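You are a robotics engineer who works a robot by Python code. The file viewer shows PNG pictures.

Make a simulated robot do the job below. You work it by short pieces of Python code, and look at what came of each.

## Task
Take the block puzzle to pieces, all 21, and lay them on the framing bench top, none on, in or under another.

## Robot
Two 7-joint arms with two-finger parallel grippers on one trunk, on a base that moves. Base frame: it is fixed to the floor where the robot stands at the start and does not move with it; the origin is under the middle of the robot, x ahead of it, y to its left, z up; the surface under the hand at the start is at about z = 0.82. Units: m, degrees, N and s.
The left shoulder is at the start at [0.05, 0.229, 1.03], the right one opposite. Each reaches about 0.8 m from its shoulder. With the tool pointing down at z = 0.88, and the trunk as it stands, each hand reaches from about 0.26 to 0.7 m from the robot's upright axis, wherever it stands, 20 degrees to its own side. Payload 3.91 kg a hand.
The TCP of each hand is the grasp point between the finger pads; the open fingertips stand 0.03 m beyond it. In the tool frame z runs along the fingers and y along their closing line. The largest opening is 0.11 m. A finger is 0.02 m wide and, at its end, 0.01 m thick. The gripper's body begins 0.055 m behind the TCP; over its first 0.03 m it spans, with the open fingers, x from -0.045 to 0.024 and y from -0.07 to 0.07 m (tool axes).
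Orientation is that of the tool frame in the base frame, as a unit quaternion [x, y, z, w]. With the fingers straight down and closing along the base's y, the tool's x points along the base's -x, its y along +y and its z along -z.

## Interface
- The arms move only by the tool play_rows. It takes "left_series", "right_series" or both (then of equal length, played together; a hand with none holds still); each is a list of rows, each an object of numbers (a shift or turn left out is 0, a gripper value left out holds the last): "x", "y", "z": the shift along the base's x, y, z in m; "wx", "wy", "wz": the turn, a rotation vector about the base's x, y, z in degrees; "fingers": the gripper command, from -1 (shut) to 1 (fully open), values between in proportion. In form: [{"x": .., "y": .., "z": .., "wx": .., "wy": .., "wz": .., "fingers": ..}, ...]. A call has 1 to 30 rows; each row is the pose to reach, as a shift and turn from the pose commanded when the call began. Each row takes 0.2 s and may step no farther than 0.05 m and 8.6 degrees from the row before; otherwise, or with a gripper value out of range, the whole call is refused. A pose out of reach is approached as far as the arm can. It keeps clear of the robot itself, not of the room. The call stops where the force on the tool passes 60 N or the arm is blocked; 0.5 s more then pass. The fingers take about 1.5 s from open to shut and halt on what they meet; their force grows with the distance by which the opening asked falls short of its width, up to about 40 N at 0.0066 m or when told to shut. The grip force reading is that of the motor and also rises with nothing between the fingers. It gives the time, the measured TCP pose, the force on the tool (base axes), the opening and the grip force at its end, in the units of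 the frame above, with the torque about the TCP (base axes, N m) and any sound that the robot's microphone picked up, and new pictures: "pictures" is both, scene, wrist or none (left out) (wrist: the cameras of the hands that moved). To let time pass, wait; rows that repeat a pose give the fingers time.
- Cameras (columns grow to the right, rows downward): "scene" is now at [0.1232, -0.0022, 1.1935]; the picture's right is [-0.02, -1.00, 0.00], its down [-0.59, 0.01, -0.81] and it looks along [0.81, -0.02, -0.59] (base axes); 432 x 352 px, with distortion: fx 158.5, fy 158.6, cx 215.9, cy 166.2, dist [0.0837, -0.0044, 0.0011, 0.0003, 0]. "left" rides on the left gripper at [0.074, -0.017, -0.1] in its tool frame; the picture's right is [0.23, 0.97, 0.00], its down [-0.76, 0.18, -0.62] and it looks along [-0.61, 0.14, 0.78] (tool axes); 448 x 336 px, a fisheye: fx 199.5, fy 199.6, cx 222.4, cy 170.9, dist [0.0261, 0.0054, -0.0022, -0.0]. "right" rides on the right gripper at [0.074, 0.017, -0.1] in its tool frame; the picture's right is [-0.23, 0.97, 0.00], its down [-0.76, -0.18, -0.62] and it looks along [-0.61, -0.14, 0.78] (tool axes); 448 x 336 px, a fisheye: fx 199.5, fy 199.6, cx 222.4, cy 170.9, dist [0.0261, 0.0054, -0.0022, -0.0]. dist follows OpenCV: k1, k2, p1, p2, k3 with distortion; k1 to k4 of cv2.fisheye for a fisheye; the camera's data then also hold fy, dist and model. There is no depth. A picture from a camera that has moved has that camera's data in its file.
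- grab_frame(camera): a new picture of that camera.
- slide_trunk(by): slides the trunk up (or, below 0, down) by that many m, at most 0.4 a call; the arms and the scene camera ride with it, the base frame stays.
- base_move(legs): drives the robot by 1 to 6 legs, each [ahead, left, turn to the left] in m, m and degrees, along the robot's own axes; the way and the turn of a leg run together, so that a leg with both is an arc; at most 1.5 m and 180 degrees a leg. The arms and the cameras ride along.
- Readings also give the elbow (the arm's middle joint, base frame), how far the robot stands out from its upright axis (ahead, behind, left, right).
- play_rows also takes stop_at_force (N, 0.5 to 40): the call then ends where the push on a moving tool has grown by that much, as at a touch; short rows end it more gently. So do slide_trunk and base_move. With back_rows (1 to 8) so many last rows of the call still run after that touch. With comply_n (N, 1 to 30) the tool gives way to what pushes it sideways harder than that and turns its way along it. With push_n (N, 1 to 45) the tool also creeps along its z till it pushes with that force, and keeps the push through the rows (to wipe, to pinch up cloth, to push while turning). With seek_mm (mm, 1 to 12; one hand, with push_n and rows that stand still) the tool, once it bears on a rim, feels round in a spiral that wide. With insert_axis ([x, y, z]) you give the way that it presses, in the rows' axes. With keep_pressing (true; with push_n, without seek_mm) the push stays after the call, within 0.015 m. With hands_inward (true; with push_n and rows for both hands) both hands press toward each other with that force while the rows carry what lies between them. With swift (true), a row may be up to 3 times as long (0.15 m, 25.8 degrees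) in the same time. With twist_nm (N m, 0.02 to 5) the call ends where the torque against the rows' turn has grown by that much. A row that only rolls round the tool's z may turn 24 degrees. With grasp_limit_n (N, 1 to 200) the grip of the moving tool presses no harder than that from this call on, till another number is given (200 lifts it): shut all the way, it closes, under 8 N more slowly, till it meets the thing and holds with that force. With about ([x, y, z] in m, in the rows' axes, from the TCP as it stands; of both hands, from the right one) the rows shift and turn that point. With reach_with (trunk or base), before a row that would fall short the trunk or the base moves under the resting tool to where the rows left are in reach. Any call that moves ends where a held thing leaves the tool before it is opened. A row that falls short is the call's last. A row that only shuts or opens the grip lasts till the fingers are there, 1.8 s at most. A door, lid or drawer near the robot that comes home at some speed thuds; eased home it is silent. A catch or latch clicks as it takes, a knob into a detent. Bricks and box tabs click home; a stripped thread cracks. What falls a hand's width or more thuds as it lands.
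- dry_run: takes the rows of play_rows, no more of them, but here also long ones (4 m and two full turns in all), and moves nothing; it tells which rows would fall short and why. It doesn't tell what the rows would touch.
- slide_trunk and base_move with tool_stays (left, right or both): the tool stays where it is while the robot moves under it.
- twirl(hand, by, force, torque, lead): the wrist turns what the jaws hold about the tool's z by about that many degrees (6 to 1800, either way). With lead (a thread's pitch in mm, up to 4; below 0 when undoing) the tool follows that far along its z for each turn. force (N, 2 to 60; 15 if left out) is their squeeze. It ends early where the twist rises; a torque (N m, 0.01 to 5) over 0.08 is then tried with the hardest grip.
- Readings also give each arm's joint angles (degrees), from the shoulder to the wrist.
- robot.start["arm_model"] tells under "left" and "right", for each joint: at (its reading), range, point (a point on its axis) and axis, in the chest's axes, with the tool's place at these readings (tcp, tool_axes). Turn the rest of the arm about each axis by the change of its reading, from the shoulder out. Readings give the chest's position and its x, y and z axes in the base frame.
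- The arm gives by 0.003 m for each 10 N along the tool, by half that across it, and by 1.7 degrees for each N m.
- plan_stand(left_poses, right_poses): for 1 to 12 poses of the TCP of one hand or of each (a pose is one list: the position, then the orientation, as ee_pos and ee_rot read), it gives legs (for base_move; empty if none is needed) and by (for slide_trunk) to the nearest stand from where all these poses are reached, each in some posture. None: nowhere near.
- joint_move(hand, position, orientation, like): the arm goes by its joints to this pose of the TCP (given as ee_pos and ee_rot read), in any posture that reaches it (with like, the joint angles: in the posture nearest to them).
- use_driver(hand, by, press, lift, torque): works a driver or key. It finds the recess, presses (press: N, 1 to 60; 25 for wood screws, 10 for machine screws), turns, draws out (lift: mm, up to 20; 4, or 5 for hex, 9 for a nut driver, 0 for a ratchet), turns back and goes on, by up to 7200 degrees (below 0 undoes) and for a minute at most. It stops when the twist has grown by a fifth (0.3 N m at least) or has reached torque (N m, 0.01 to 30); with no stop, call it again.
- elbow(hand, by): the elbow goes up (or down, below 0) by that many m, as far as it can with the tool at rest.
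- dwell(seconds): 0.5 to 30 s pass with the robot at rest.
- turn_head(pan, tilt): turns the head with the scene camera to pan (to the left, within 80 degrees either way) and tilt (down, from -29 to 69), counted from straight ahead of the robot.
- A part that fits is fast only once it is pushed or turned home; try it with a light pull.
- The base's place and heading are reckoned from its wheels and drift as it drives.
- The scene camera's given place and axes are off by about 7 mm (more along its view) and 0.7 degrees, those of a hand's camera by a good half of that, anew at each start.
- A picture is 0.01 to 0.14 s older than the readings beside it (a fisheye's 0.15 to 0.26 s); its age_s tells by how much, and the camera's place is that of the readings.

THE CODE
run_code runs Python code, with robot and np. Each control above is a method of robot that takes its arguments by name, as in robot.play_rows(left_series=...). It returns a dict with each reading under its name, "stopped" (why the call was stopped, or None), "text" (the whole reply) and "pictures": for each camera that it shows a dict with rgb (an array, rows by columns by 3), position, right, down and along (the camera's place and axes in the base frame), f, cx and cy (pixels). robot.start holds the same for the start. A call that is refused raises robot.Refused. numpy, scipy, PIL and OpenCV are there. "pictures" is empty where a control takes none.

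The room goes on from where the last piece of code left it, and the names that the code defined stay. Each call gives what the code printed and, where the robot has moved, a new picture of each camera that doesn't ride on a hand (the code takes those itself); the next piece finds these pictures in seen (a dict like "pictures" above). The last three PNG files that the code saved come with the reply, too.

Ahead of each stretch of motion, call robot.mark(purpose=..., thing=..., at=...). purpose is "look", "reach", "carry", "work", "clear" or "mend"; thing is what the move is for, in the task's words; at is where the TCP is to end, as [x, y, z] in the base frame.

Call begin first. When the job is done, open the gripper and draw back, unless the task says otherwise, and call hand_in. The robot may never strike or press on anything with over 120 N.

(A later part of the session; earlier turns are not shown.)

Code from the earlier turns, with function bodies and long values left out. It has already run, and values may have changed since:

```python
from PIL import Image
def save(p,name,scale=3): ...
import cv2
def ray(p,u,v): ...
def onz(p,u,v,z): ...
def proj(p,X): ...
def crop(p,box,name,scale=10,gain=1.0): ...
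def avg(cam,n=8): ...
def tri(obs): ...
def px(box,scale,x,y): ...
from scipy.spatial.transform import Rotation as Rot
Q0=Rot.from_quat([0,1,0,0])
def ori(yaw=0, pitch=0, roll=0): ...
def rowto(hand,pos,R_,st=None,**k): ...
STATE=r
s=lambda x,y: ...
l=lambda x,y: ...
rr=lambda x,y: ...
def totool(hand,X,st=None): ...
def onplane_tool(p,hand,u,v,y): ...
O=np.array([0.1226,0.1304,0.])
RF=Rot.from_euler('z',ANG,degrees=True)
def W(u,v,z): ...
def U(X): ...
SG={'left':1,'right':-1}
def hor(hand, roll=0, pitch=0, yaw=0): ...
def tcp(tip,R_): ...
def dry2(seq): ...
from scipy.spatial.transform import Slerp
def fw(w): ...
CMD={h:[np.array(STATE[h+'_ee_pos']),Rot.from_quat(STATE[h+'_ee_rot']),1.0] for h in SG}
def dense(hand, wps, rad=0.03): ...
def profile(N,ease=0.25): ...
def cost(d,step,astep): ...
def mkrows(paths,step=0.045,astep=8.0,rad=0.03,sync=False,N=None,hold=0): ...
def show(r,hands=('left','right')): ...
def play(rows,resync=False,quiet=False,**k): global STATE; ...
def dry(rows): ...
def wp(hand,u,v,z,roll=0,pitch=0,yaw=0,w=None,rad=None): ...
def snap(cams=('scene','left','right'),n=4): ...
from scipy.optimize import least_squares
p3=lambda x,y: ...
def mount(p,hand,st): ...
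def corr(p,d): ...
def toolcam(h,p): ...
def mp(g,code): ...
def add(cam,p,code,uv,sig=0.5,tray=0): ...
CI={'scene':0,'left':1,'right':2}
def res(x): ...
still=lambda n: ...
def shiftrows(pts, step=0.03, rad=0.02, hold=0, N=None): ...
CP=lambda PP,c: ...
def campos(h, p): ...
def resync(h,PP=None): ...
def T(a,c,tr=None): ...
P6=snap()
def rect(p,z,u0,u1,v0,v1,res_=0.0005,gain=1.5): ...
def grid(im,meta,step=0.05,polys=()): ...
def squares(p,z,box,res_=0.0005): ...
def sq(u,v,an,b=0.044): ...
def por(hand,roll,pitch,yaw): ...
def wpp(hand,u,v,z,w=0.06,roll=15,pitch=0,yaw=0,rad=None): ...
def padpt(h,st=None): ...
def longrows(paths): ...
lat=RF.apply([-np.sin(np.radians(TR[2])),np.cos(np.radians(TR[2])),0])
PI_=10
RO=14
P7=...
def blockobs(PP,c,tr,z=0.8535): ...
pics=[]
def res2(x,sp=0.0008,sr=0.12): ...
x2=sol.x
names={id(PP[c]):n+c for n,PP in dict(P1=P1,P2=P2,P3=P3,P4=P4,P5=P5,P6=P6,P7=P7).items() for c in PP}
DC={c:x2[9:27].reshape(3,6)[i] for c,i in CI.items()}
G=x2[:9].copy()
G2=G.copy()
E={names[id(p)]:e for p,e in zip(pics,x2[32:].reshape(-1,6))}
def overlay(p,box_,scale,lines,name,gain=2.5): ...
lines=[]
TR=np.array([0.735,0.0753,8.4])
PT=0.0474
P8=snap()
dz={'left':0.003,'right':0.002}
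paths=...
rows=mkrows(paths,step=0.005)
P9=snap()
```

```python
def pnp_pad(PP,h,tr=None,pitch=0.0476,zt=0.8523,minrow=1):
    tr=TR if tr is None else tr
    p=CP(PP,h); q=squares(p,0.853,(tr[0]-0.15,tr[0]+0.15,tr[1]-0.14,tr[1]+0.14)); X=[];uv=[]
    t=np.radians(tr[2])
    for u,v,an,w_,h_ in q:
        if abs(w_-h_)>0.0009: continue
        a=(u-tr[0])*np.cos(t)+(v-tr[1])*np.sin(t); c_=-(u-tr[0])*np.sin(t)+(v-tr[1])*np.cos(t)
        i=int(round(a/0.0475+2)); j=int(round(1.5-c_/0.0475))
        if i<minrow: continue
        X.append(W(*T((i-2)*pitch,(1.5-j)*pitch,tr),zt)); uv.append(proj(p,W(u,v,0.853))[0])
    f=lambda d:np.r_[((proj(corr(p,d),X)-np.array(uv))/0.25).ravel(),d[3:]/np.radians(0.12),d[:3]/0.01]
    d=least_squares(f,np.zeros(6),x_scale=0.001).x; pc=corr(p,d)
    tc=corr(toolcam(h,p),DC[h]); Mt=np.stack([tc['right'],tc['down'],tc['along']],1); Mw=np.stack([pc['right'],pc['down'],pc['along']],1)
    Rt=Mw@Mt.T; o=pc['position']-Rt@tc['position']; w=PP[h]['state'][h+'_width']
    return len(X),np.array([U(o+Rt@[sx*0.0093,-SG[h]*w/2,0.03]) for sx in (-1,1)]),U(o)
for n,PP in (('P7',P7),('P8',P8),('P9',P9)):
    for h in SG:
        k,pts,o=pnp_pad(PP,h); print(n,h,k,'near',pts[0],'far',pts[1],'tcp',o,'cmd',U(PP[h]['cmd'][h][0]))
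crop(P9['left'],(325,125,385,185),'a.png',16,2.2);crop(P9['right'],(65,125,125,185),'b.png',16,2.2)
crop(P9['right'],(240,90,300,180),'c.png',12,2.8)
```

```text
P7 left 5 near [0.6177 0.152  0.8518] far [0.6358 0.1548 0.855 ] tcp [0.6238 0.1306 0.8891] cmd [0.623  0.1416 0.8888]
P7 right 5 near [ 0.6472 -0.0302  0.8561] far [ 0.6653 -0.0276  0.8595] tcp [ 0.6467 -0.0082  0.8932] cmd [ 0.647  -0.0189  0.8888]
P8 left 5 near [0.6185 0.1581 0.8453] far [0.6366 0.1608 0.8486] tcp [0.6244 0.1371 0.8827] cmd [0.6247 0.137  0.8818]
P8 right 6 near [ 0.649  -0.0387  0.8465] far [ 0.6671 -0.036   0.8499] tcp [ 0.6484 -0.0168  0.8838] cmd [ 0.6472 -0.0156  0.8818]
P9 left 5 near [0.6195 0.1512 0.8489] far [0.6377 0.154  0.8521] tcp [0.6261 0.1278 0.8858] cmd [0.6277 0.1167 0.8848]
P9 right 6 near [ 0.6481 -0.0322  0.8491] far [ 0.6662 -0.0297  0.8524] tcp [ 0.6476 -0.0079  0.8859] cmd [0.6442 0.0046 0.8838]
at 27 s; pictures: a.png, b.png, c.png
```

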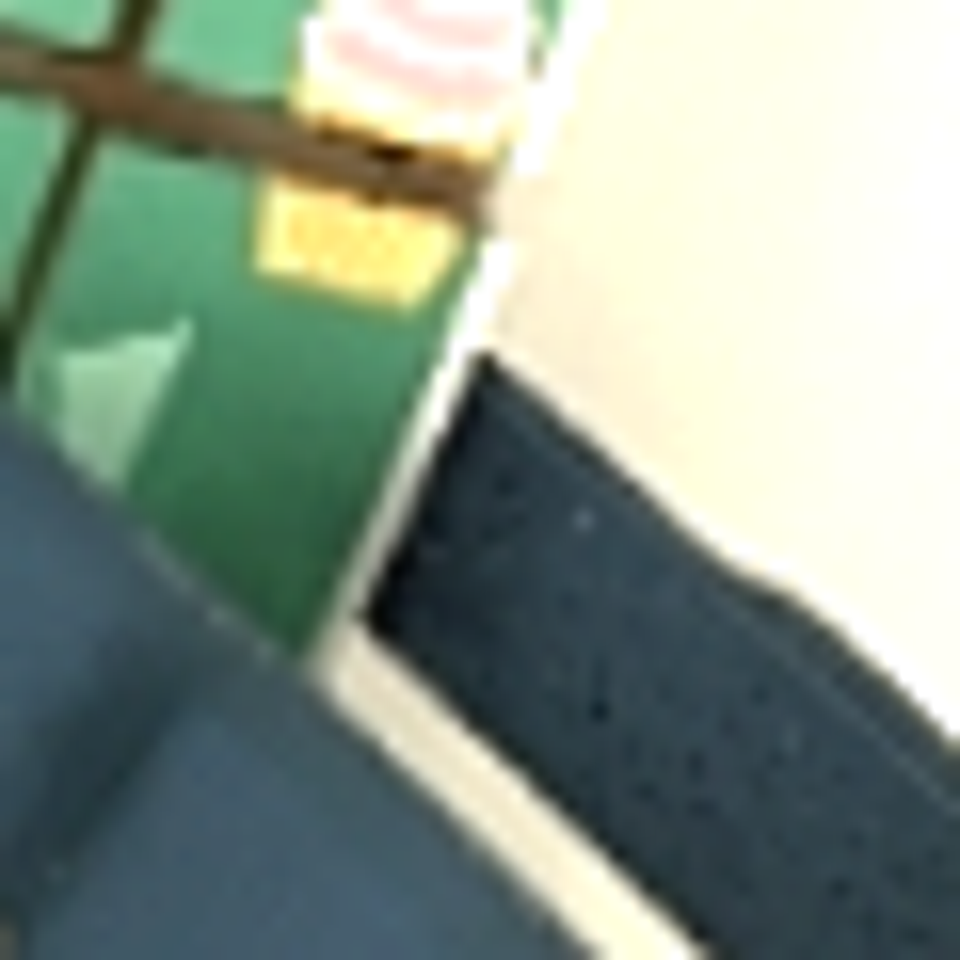

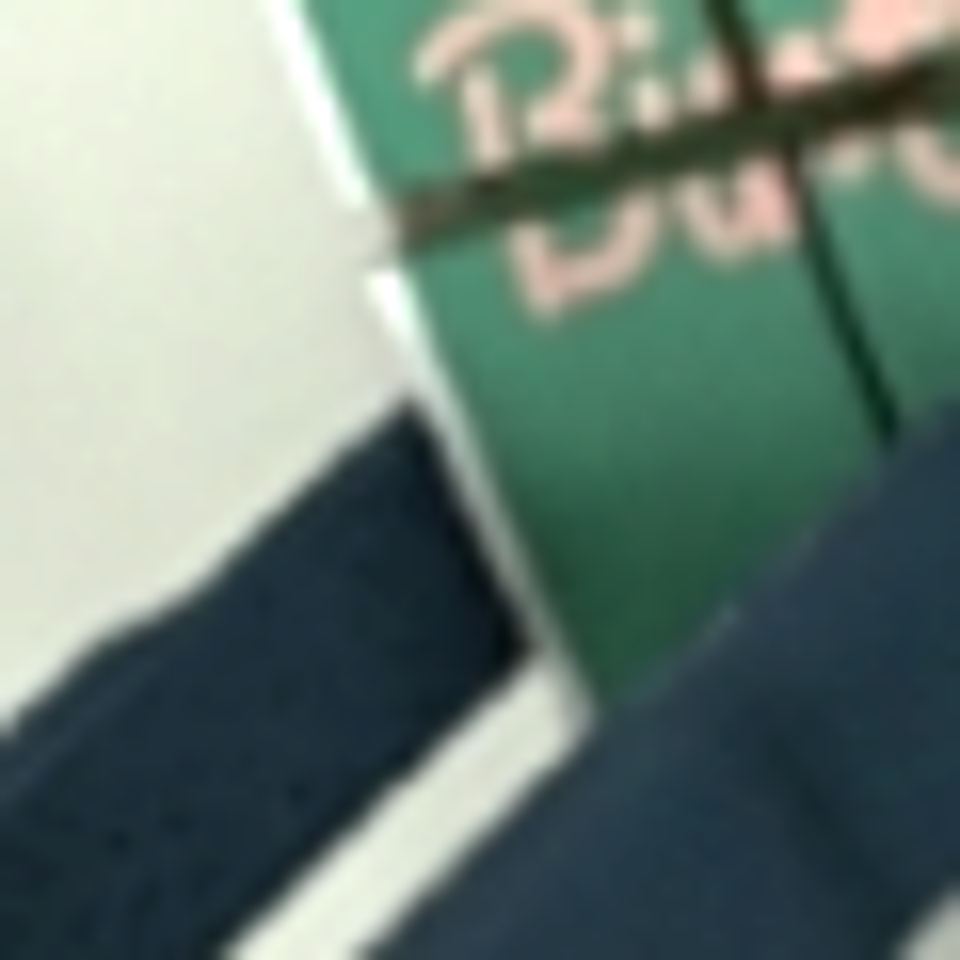

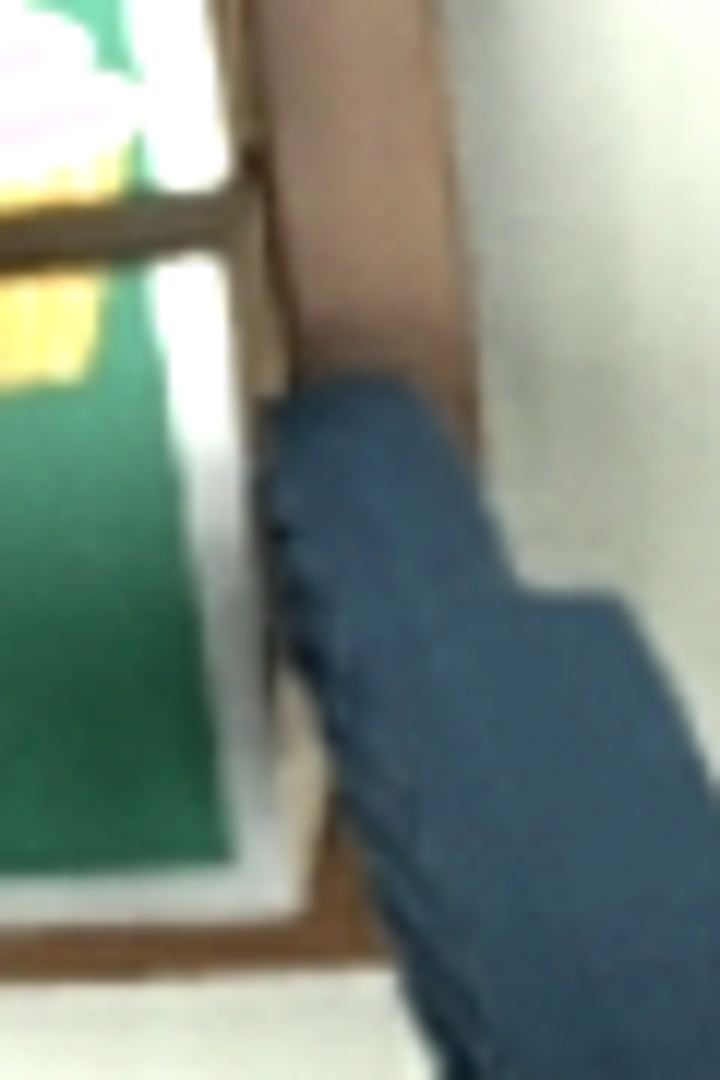

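```python
ax=np.array([np.cos(np.radians(TR[2])),np.sin(np.radians(TR[2])),0])
rows=shiftrows([-0.05*ax],step=0.012)
robot.mark(purpose="carry",thing="block puzzle tray",at=[float(a) for a in CMD['left'][0]+RF.apply(-0.245*ax)])
r=play(rows)
P10=snap()
for h in SG: print(h,padpt(h),STATE[h+'_ft_torque'])
for c in ('left','right'): crop(P10[c],(0,0,448,250),c+'.png',3,1.5)
```

```text
left tip [0.588  0.1137 0.8559] F [ 1.3 20.   3.7] w 0.0622 g 9.9 err [ 4.1  9.3 -0.1] 2.25 [113.5, 23.7, -121.4, 77.4, -64.7, 59.4, 51.6]
right tip [ 0.6069 -0.0056  0.8565] F [  9.  -18.4   2.7] w 0.0622 g 9.0 err [  6.9 -10.4   1.5] 2.33 [106.3, 9.1, -114.3, 59.4, -61.5, 64.7, 34.7]
t 28.8 stopped None ["left joints allow a turn about the tool's z of: [220.0, -130.0]", "right joints allow a turn about the tool's z of: [150.0, -210.0]"]
left [0.5848 0.144  0.8496] [0.8, -0.16, -0.02]
right [ 0.6125 -0.0356  0.8502] [-0.77, -0.27, 0.07]
at 29 s; pictures: scene, left.png, right.png
```

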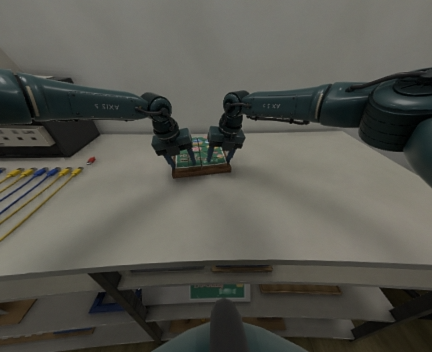

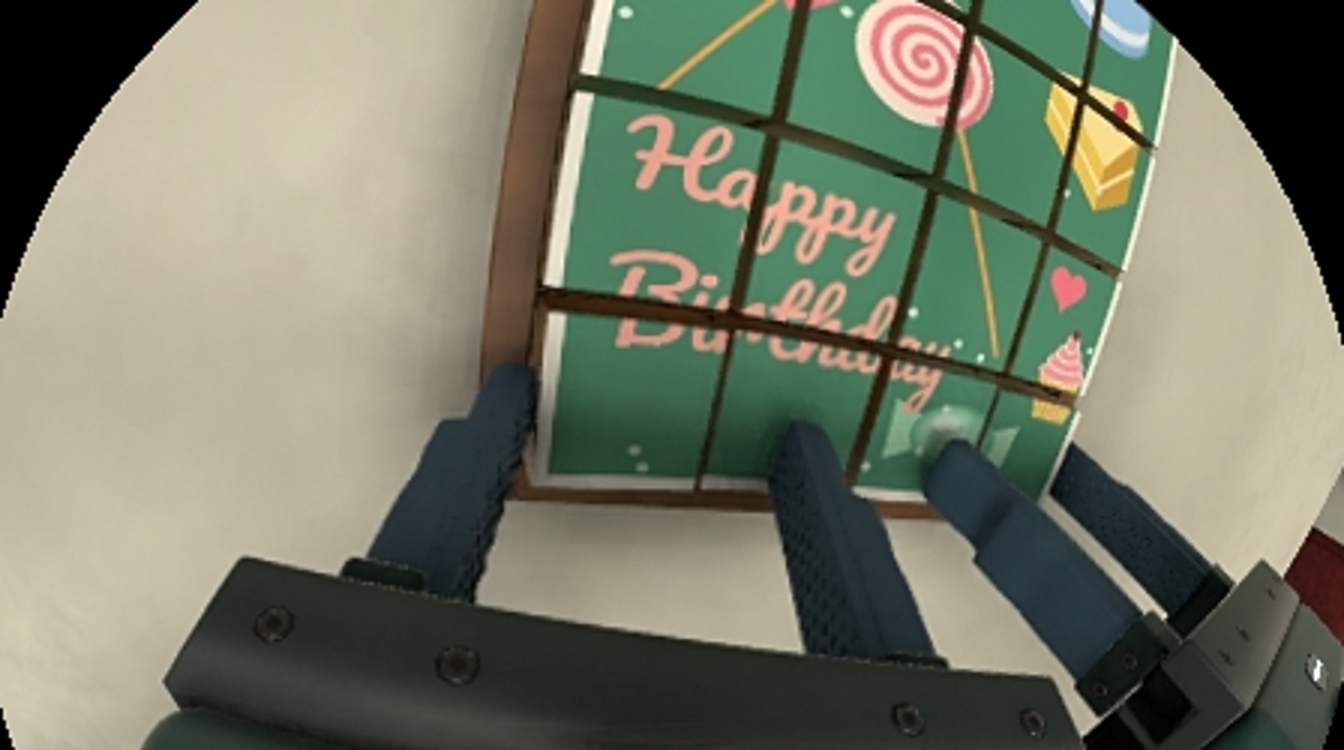

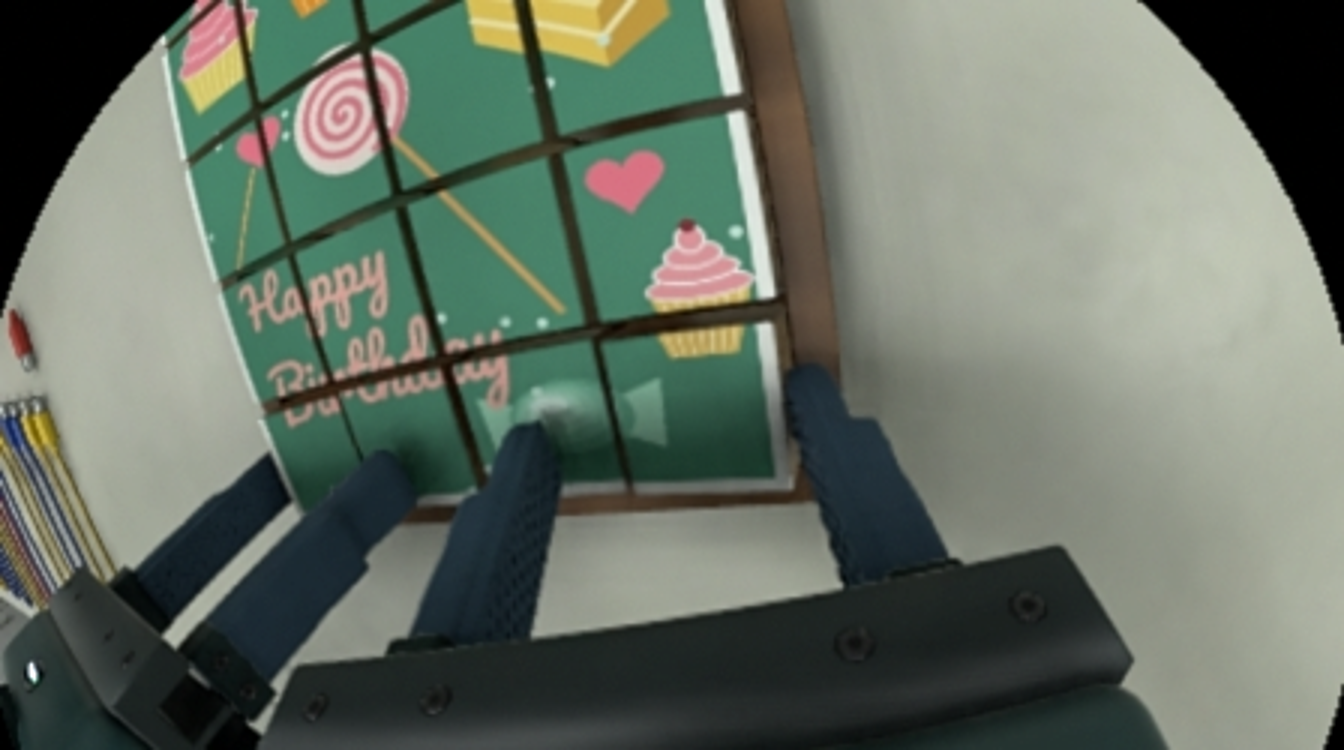

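```python
crop(P10['left'],(160,70,320,180),'a.png',8,3.2)
crop(P6['left'],(140,0,310,165),'b.png',7,4)
crop(P6['right'],(110,0,320,165),'c.png',6,4)
tr10=np.array([*T(-0.044,0),TR[2]])
for h in SG: print(squares(CP(P10,h),0.853,(0.53,0.85,-0.08,0.22)))
```

```text
[[0.698  0.0459 8.2594 0.0439 0.0441]
 [0.6909 0.093  8.7462 0.0438 0.0438]
 [0.651  0.039  8.6156 0.0442 0.0443]
 [0.644  0.0863 8.8807 0.044  0.0439]
 [0.6369 0.1331 8.7462 0.0439 0.0439]
 [0.6041 0.0315 8.7462 0.0438 0.0435]]
[[ 0.6968  0.0478  8.2356  0.0439  0.0439]
 [ 0.6898  0.0951  8.427   0.044   0.0442]
 [ 0.6569 -0.006   8.7462  0.0441  0.0439]
 [ 0.65    0.041   8.1301  0.0439  0.0442]
 [ 0.6431  0.0883  8.8807  0.044   0.044 ]]
at 29 s; pictures: a.png, b.png, c.png
```

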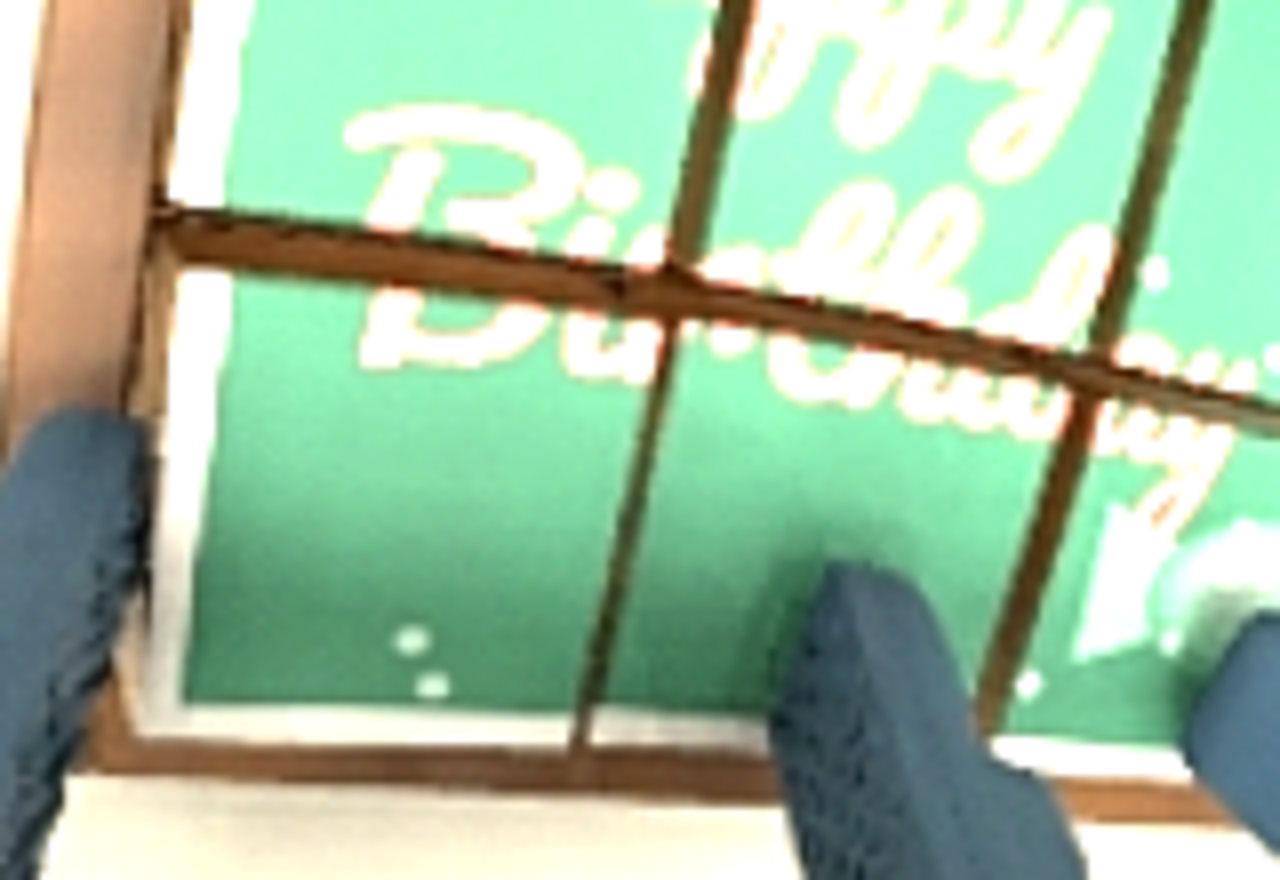

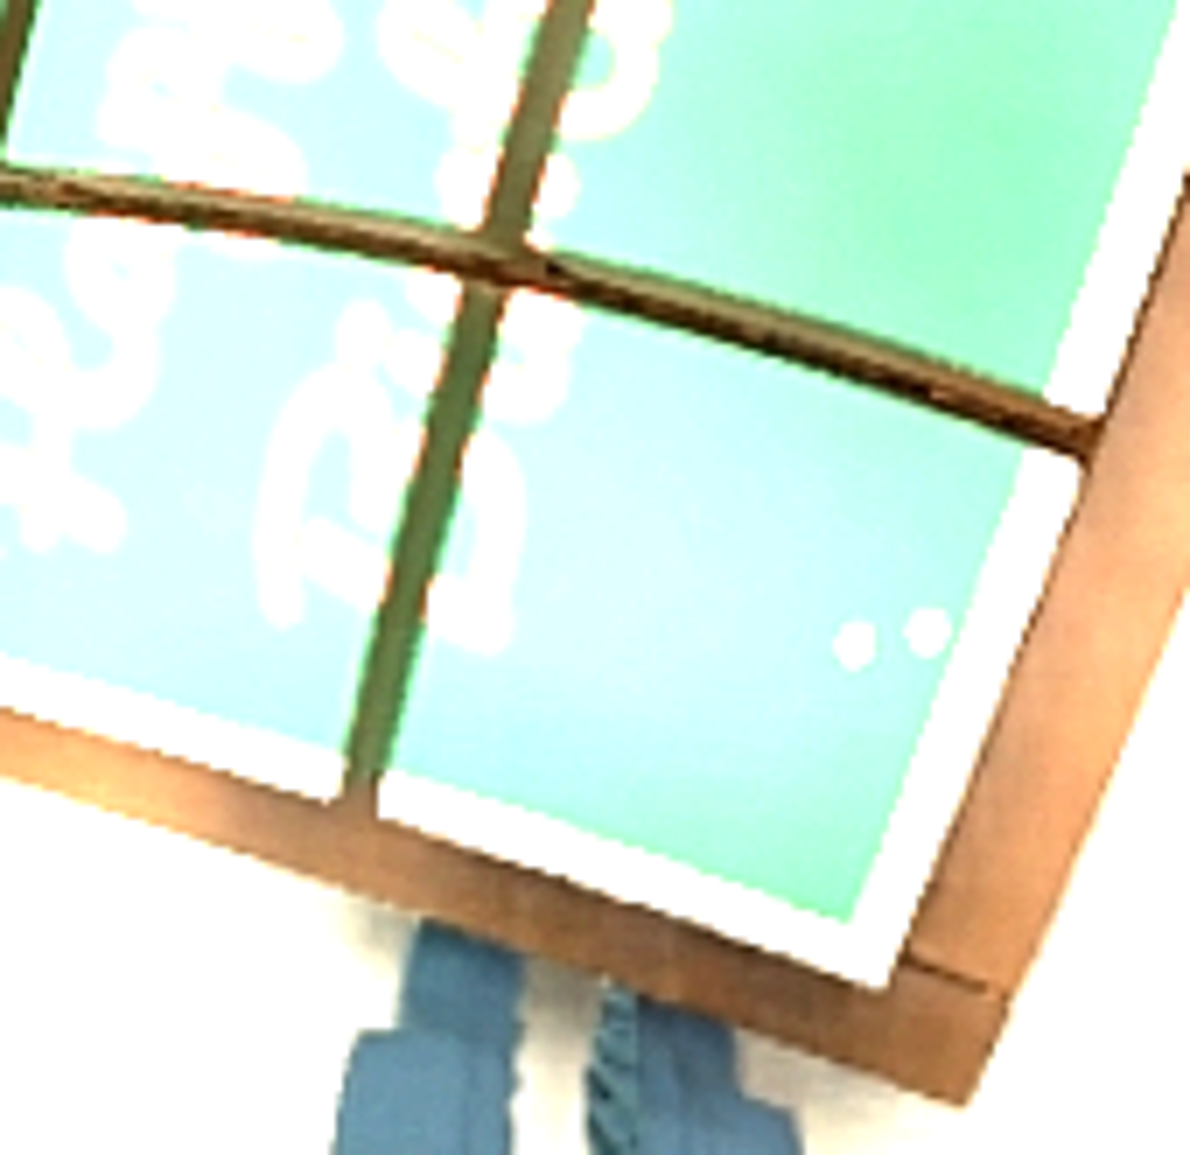

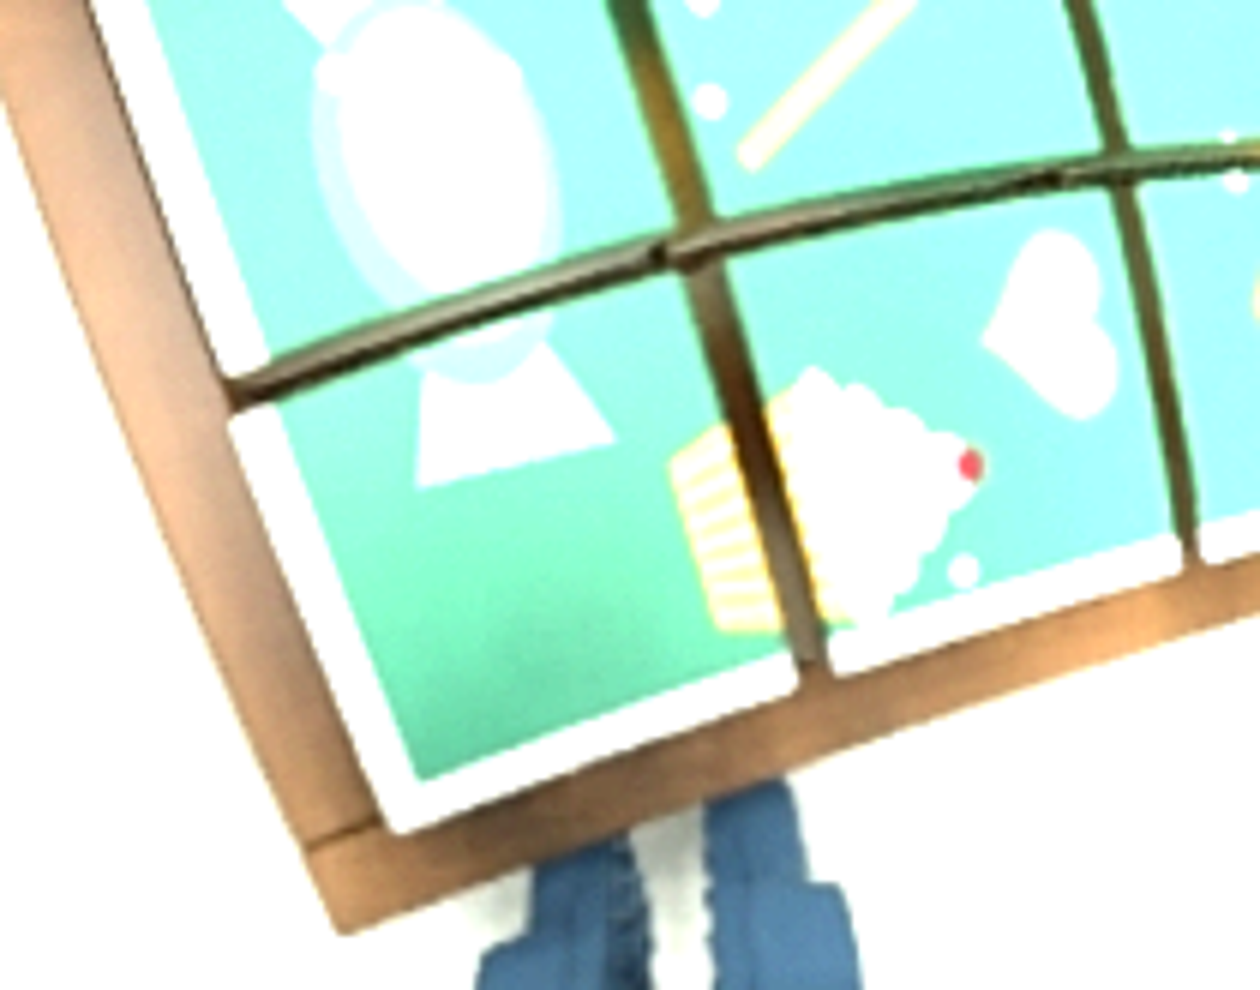

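```python
def rectT(p,z,tr,a0,a1,c0,c1,rs=0.00025,gain=1.6):
    A_=np.arange(a1,a0,-rs);C_=np.arange(c1,c0,-rs);AA,CC=np.meshgrid(A_,C_,indexing='ij')
    u,v=T(AA.ravel(),CC.ravel(),tr)
    uv=proj(p,O+RF.apply(np.stack([u,v,np.full(u.size,z)],1))).astype(np.float32)
    im=cv2.remap(p['rgb'],uv[:,0].reshape(AA.shape),uv[:,1].reshape(AA.shape),cv2.INTER_CUBIC)
    return np.clip(im.astype(float)*gain,0,255).astype(np.uint8)
for h,nm in (('left','a'),('right','b')):
    ims=[rectT(CP(PP,h),0.853,t_,-0.135,-0.035,-0.115,0.115,0.0002) for PP,t_ in ((P8,TR),(P9,TR),(P10,tr10))]
    Image.fromarray(np.vstack(ims)).save(nm+'.png')
```

```text
at 29 s; pictures: a.png, b.png
```

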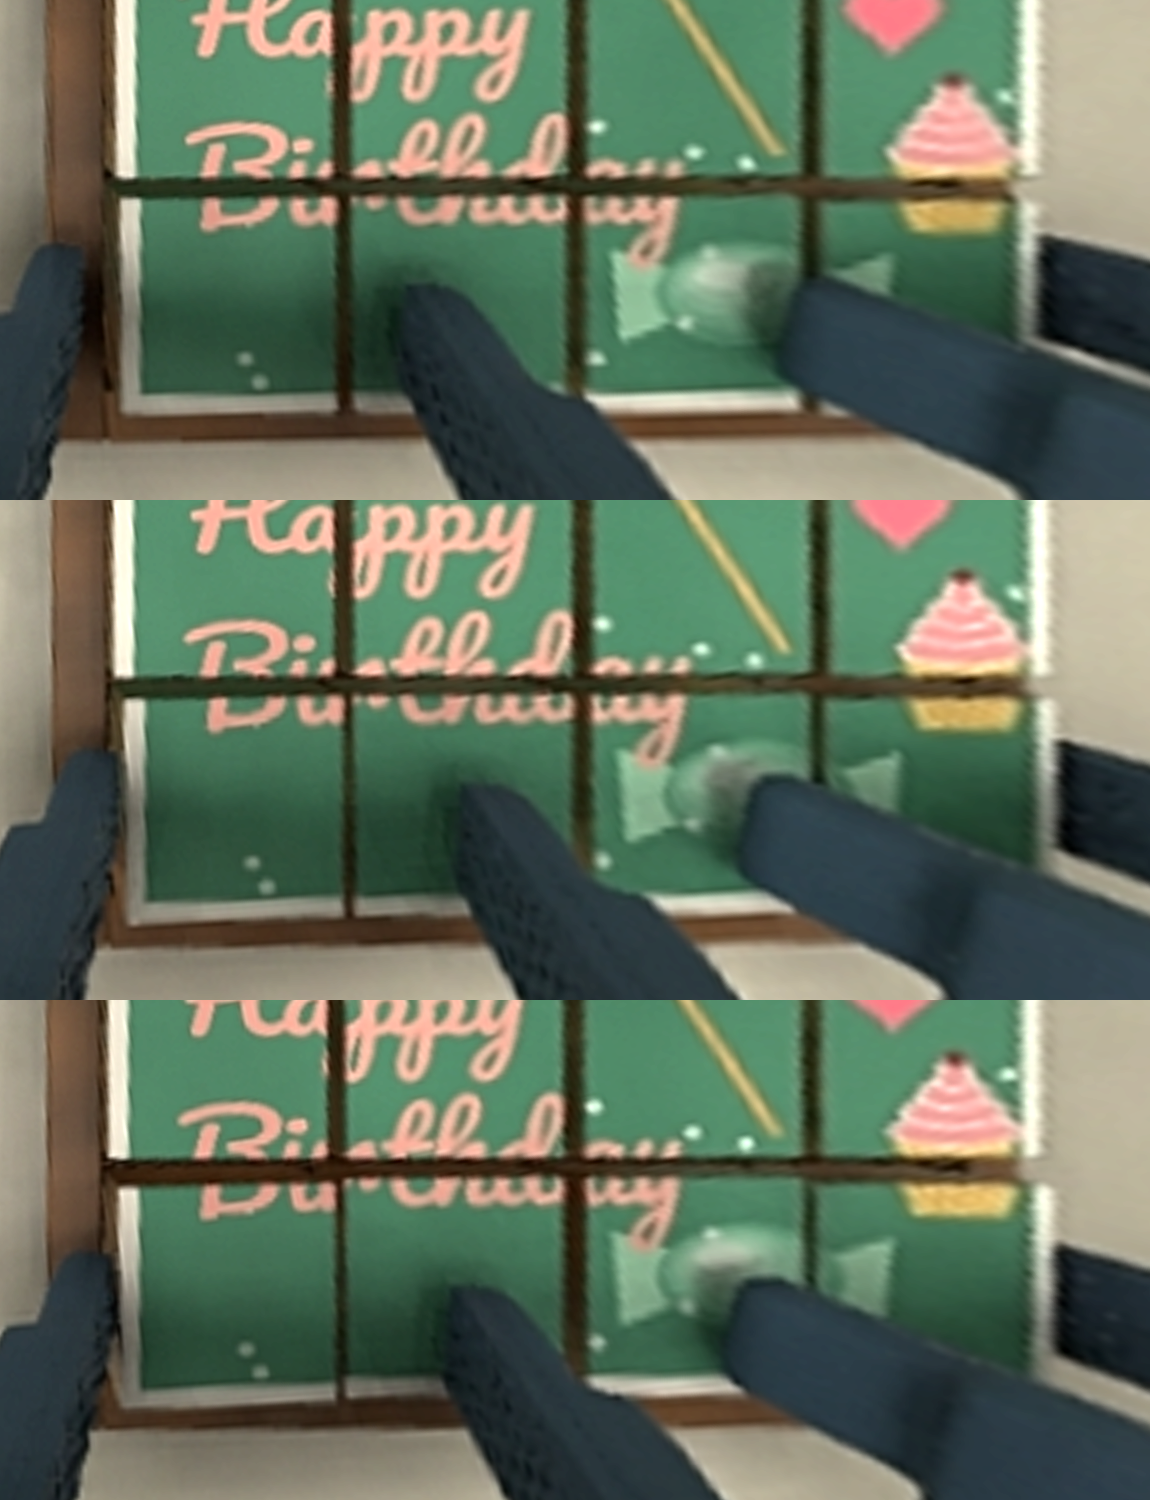

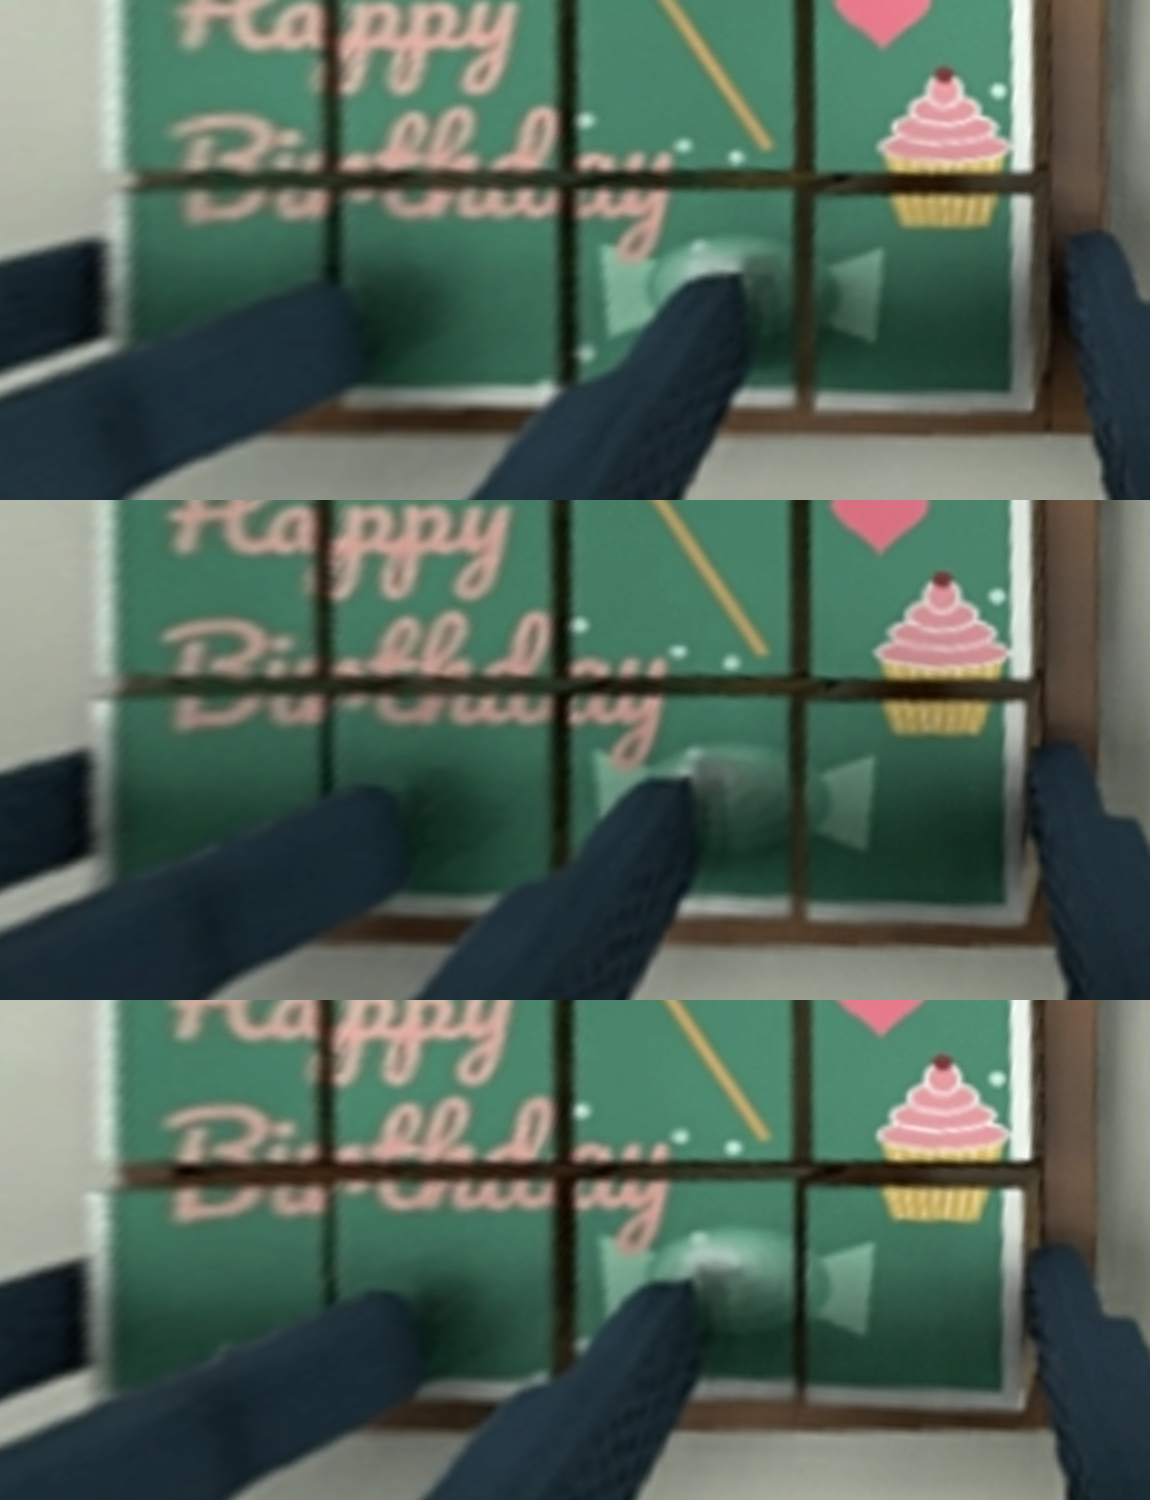

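```python
rows=shiftrows([-0.2*ax],step=0.022); print(len(rows['left']),dry(rows))
robot.mark(purpose="carry",thing="block puzzle tray",at=[float(a) for a in CMD['left'][0]+RF.apply(-0.2*ax)])
r=play(rows)
P11=snap()
for h in SG: print(h,padpt(h),STATE[h+'_ft_torque'])
for c in ('left','right'): crop(P11[c],(0,0,448,250),c+'.png',3,1.5)
for h in SG: print(squares(CP(P11,h),0.853,(0.33,0.65,-0.12,0.2)))
```

```text
12 every row is in reach
left tip [0.3891 0.0846 0.853 ] F [ 1.9 28.   2.8] w 0.0631 g 13.4 err [ 3.1  9.2 -2.9] 2.88 [131.8, 30.1, -127.5, 124.9, -77.4, 49.4, 89.9]
right tip [ 0.4088 -0.0329  0.8551] F [ 10.2 -25.4   5.6] w 0.0628 g 13.1 err [ 6.7 -8.3  0.2] 2.64 [124.8, 26.6, -121.3, 116.5, -73.8, 51.0, 70.7]
t 31.7 stopped None ["left joints allow a turn about the tool's z of: [260.0, -100.0]", "right joints allow a turn about the tool's z of: [130.0, -240.0]"]
left [0.3858 0.1154 0.847 ] [1.08, -0.15, -0.02]
right [ 0.4145 -0.0632  0.849 ] [-1.05, -0.35, 0.08]
[[0.5066 0.0159 8.455  0.0436 0.0437]
 [0.499  0.0628 8.7462 0.042  0.0438]
 [0.4599 0.0092 8.1301 0.0438 0.0437]
 [0.4531 0.056  8.427  0.0438 0.0437]
 [0.4458 0.1027 8.6156 0.0437 0.0438]]
[[ 0.5058  0.0207  8.3659  0.0443  0.0446]
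 [ 0.4989  0.0687  8.5836  0.0445  0.0446]
 [ 0.4657 -0.0335  8.5308  0.0445  0.0443]
 [ 0.4587  0.0141  8.1301  0.0444  0.0446]
 [ 0.4518  0.0616  8.5836  0.0445  0.0444]]
at 32 s; pictures: scene, left.png, right.png
```

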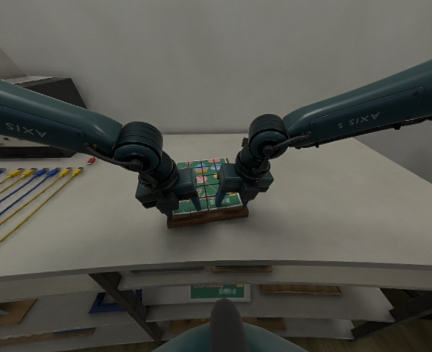

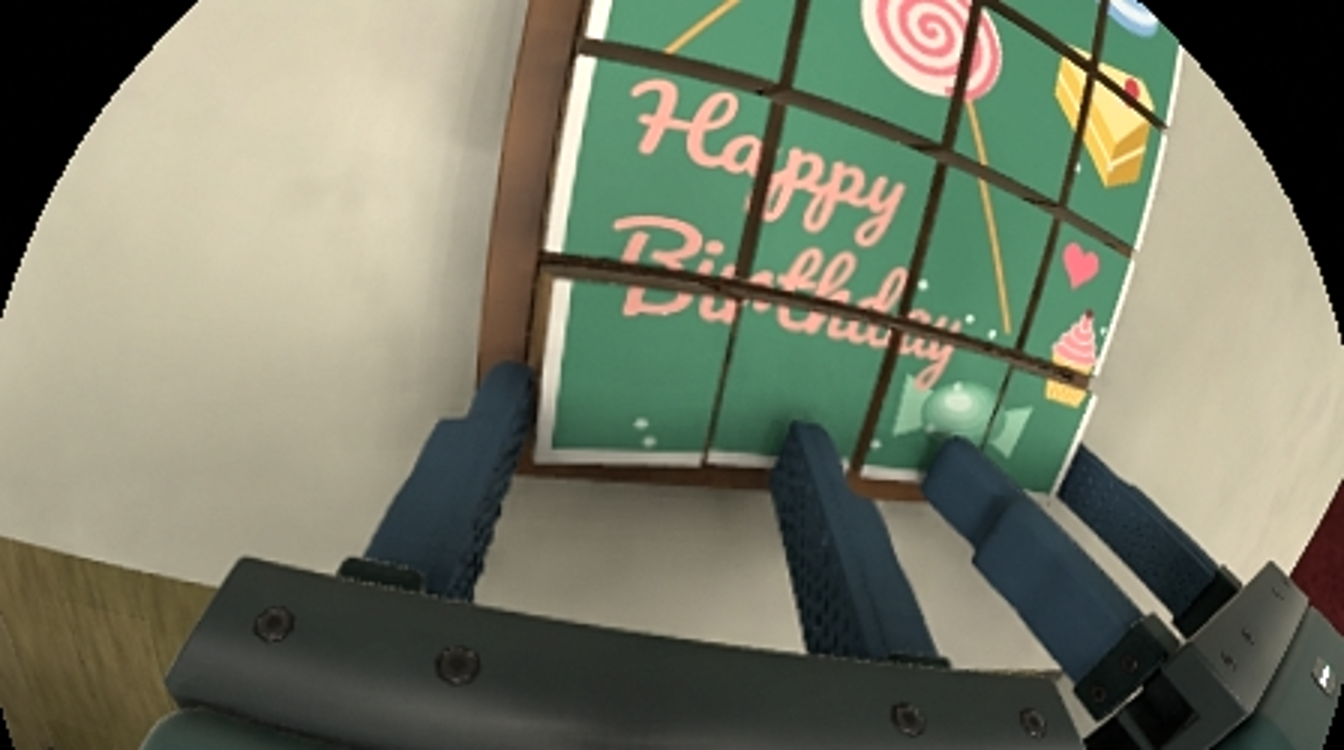

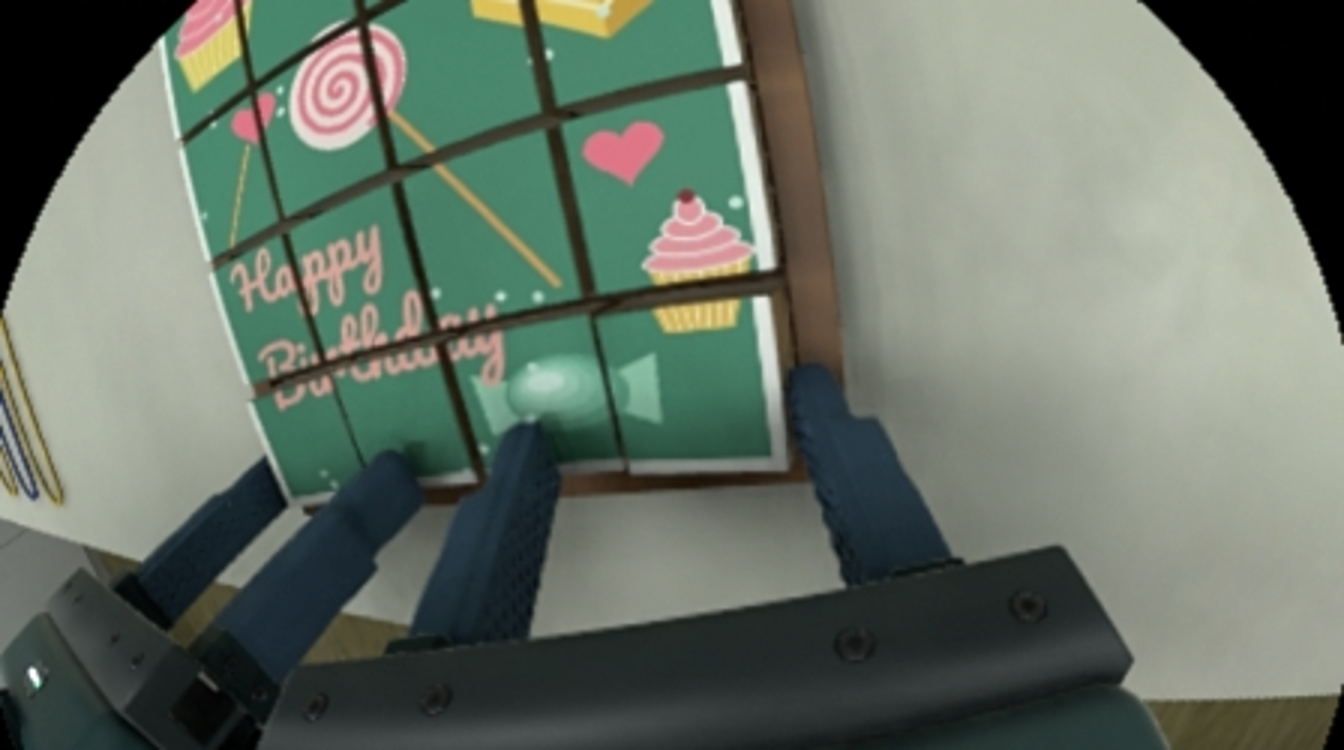

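```python
TR=np.array([0.5025,0.0417,8.4]); PT=0.0476; BW=0.0436; GAP=PT-BW; ZTV=0.8523; ZG=0.844; HW=0.0093
def vor(psi): return RF*Rot.from_euler('z',psi-180,degrees=True)*Q0
def vwp(u,v,z,psi,w=None,rad=None):
    o=(W(u,v,z+0.03),vor(psi),None if w is None else fw(w)); return o if rad is None else o+(rad,)
def cell(i,j,tr=None):
    tr=TR if tr is None else tr
    return np.array([*T((i-2)*PT,(1.5-j)*PT,tr),tr[2]])
def hook(blk,h,al,s):
    # returns tip centre (u,v), psi, closed width
    sg=SG[h]; a=np.radians(al); d=np.array([np.sin(a),np.cos(a)]); n=np.array([np.cos(a),-np.sin(a)]); E1=np.array([-BW/2,-BW/2])
    y2=min(BW,(BW*np.sin(a)+s)/np.cos(a)); wd=y2*np.sin(a)+BW*np.cos(a)
    c=E1+d*wd/2+n*(s-HW)
    return np.array(T(c[0],sg*c[1],blk)),blk[2]-sg*al,wd
c0,psi,wd=hook(cell(0,0),'left',45,-0.002); print(c0,psi,wd)
cr,psir,_=hook(cell(0,3),'right',45,-0.002)
paths={'left':[(CMD['left'][0]+lat*0.02+[0,0,0.002],CMD['left'][1],None,0.004),(CMD['left'][0]+lat*0.026+[0,0,0.028],Slerp([0,1],Rot.concatenate([CMD['left'][1],vor(psi)]))(0.15),None,0.012),vwp(*c0,0.866,psi,wd+0.0036)],
       'right':[(CMD['right'][0]-lat*0.02+[0,0,0.002],CMD['right'][1],None,0.004),(CMD['right'][0]-lat*0.03+[0,0,0.028],Slerp([0,1],Rot.concatenate([CMD['right'][1],vor(psir)]))(0.15),None,0.012),vwp(cr[0]+0.005,cr[1]-0.075,0.876,psir,wd+0.0036)]}
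rows=mkrows(paths,step=0.014,sync=True); print(len(rows['left']),dry(rows))
robot.mark(purpose="reach",thing="front left puzzle block",at=[float(a) for a in paths['left'][-1][0]])
if dry(rows).startswith('every'):
    r=play(rows)
    P12=snap()
    for c in ('left','right'): crop(P12[c],(0,0,448,250),c+'.png',3,1.5)
    for h in SG: print(squares(CP(P12,h),ZTV,(0.33,0.65,-0.12,0.2)))
```

```text
[0.3882 0.1044] -36.6 0.05965971131946694
11 every row is in reach
left tip [0.388  0.1042 0.8648] F [0.1 0.6 0.1] w 0.0634 g 0.1 err [-0.2 -0.2 -1.2] 0.12 [125.8, 28.4, -120.5, 113.6, -64.4, 68.8, 34.6]
right tip [ 0.4182 -0.1257  0.8772] F [ 0.3 -1.1  0.4] w 0.0624 g 0.0 err [1.9 0.4 1.2] 0.36 [123.4, 34.2, -118.2, 109.5, -66.4, 74.3, 12.2]
t 34.4 stopped None ["left joints allow a turn about the tool's z of: [210.0, -160.0]", "right joints allow a turn about the tool's z of: [170.0, -190.0]"]
[[ 0.4933  0.1115  8.1301  0.0445  0.0448]
 [ 0.4527  0.0582  8.2759  0.0439  0.0443]
 [ 0.4459  0.1056  8.1301  0.0444  0.045 ]
 [ 0.4176 -0.0429  8.1301  0.0438  0.0439]
 [ 0.412   0.0035  8.427   0.0439  0.0441]
 [ 0.4051  0.0513  8.3257  0.0437  0.0443]
 [ 0.3978  0.0976  7.5946  0.0437  0.0442]]
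[[ 0.4654 -0.0371  9.0579  0.0442  0.0442]
 [ 0.4174 -0.0445  9.1302  0.0439  0.0443]
 [ 0.4109  0.0019  9.4623  0.044   0.0444]
 [ 0.4035  0.0497  8.8418  0.0431  0.0441]]
at 34 s; pictures: scene, left.png, right.png
```

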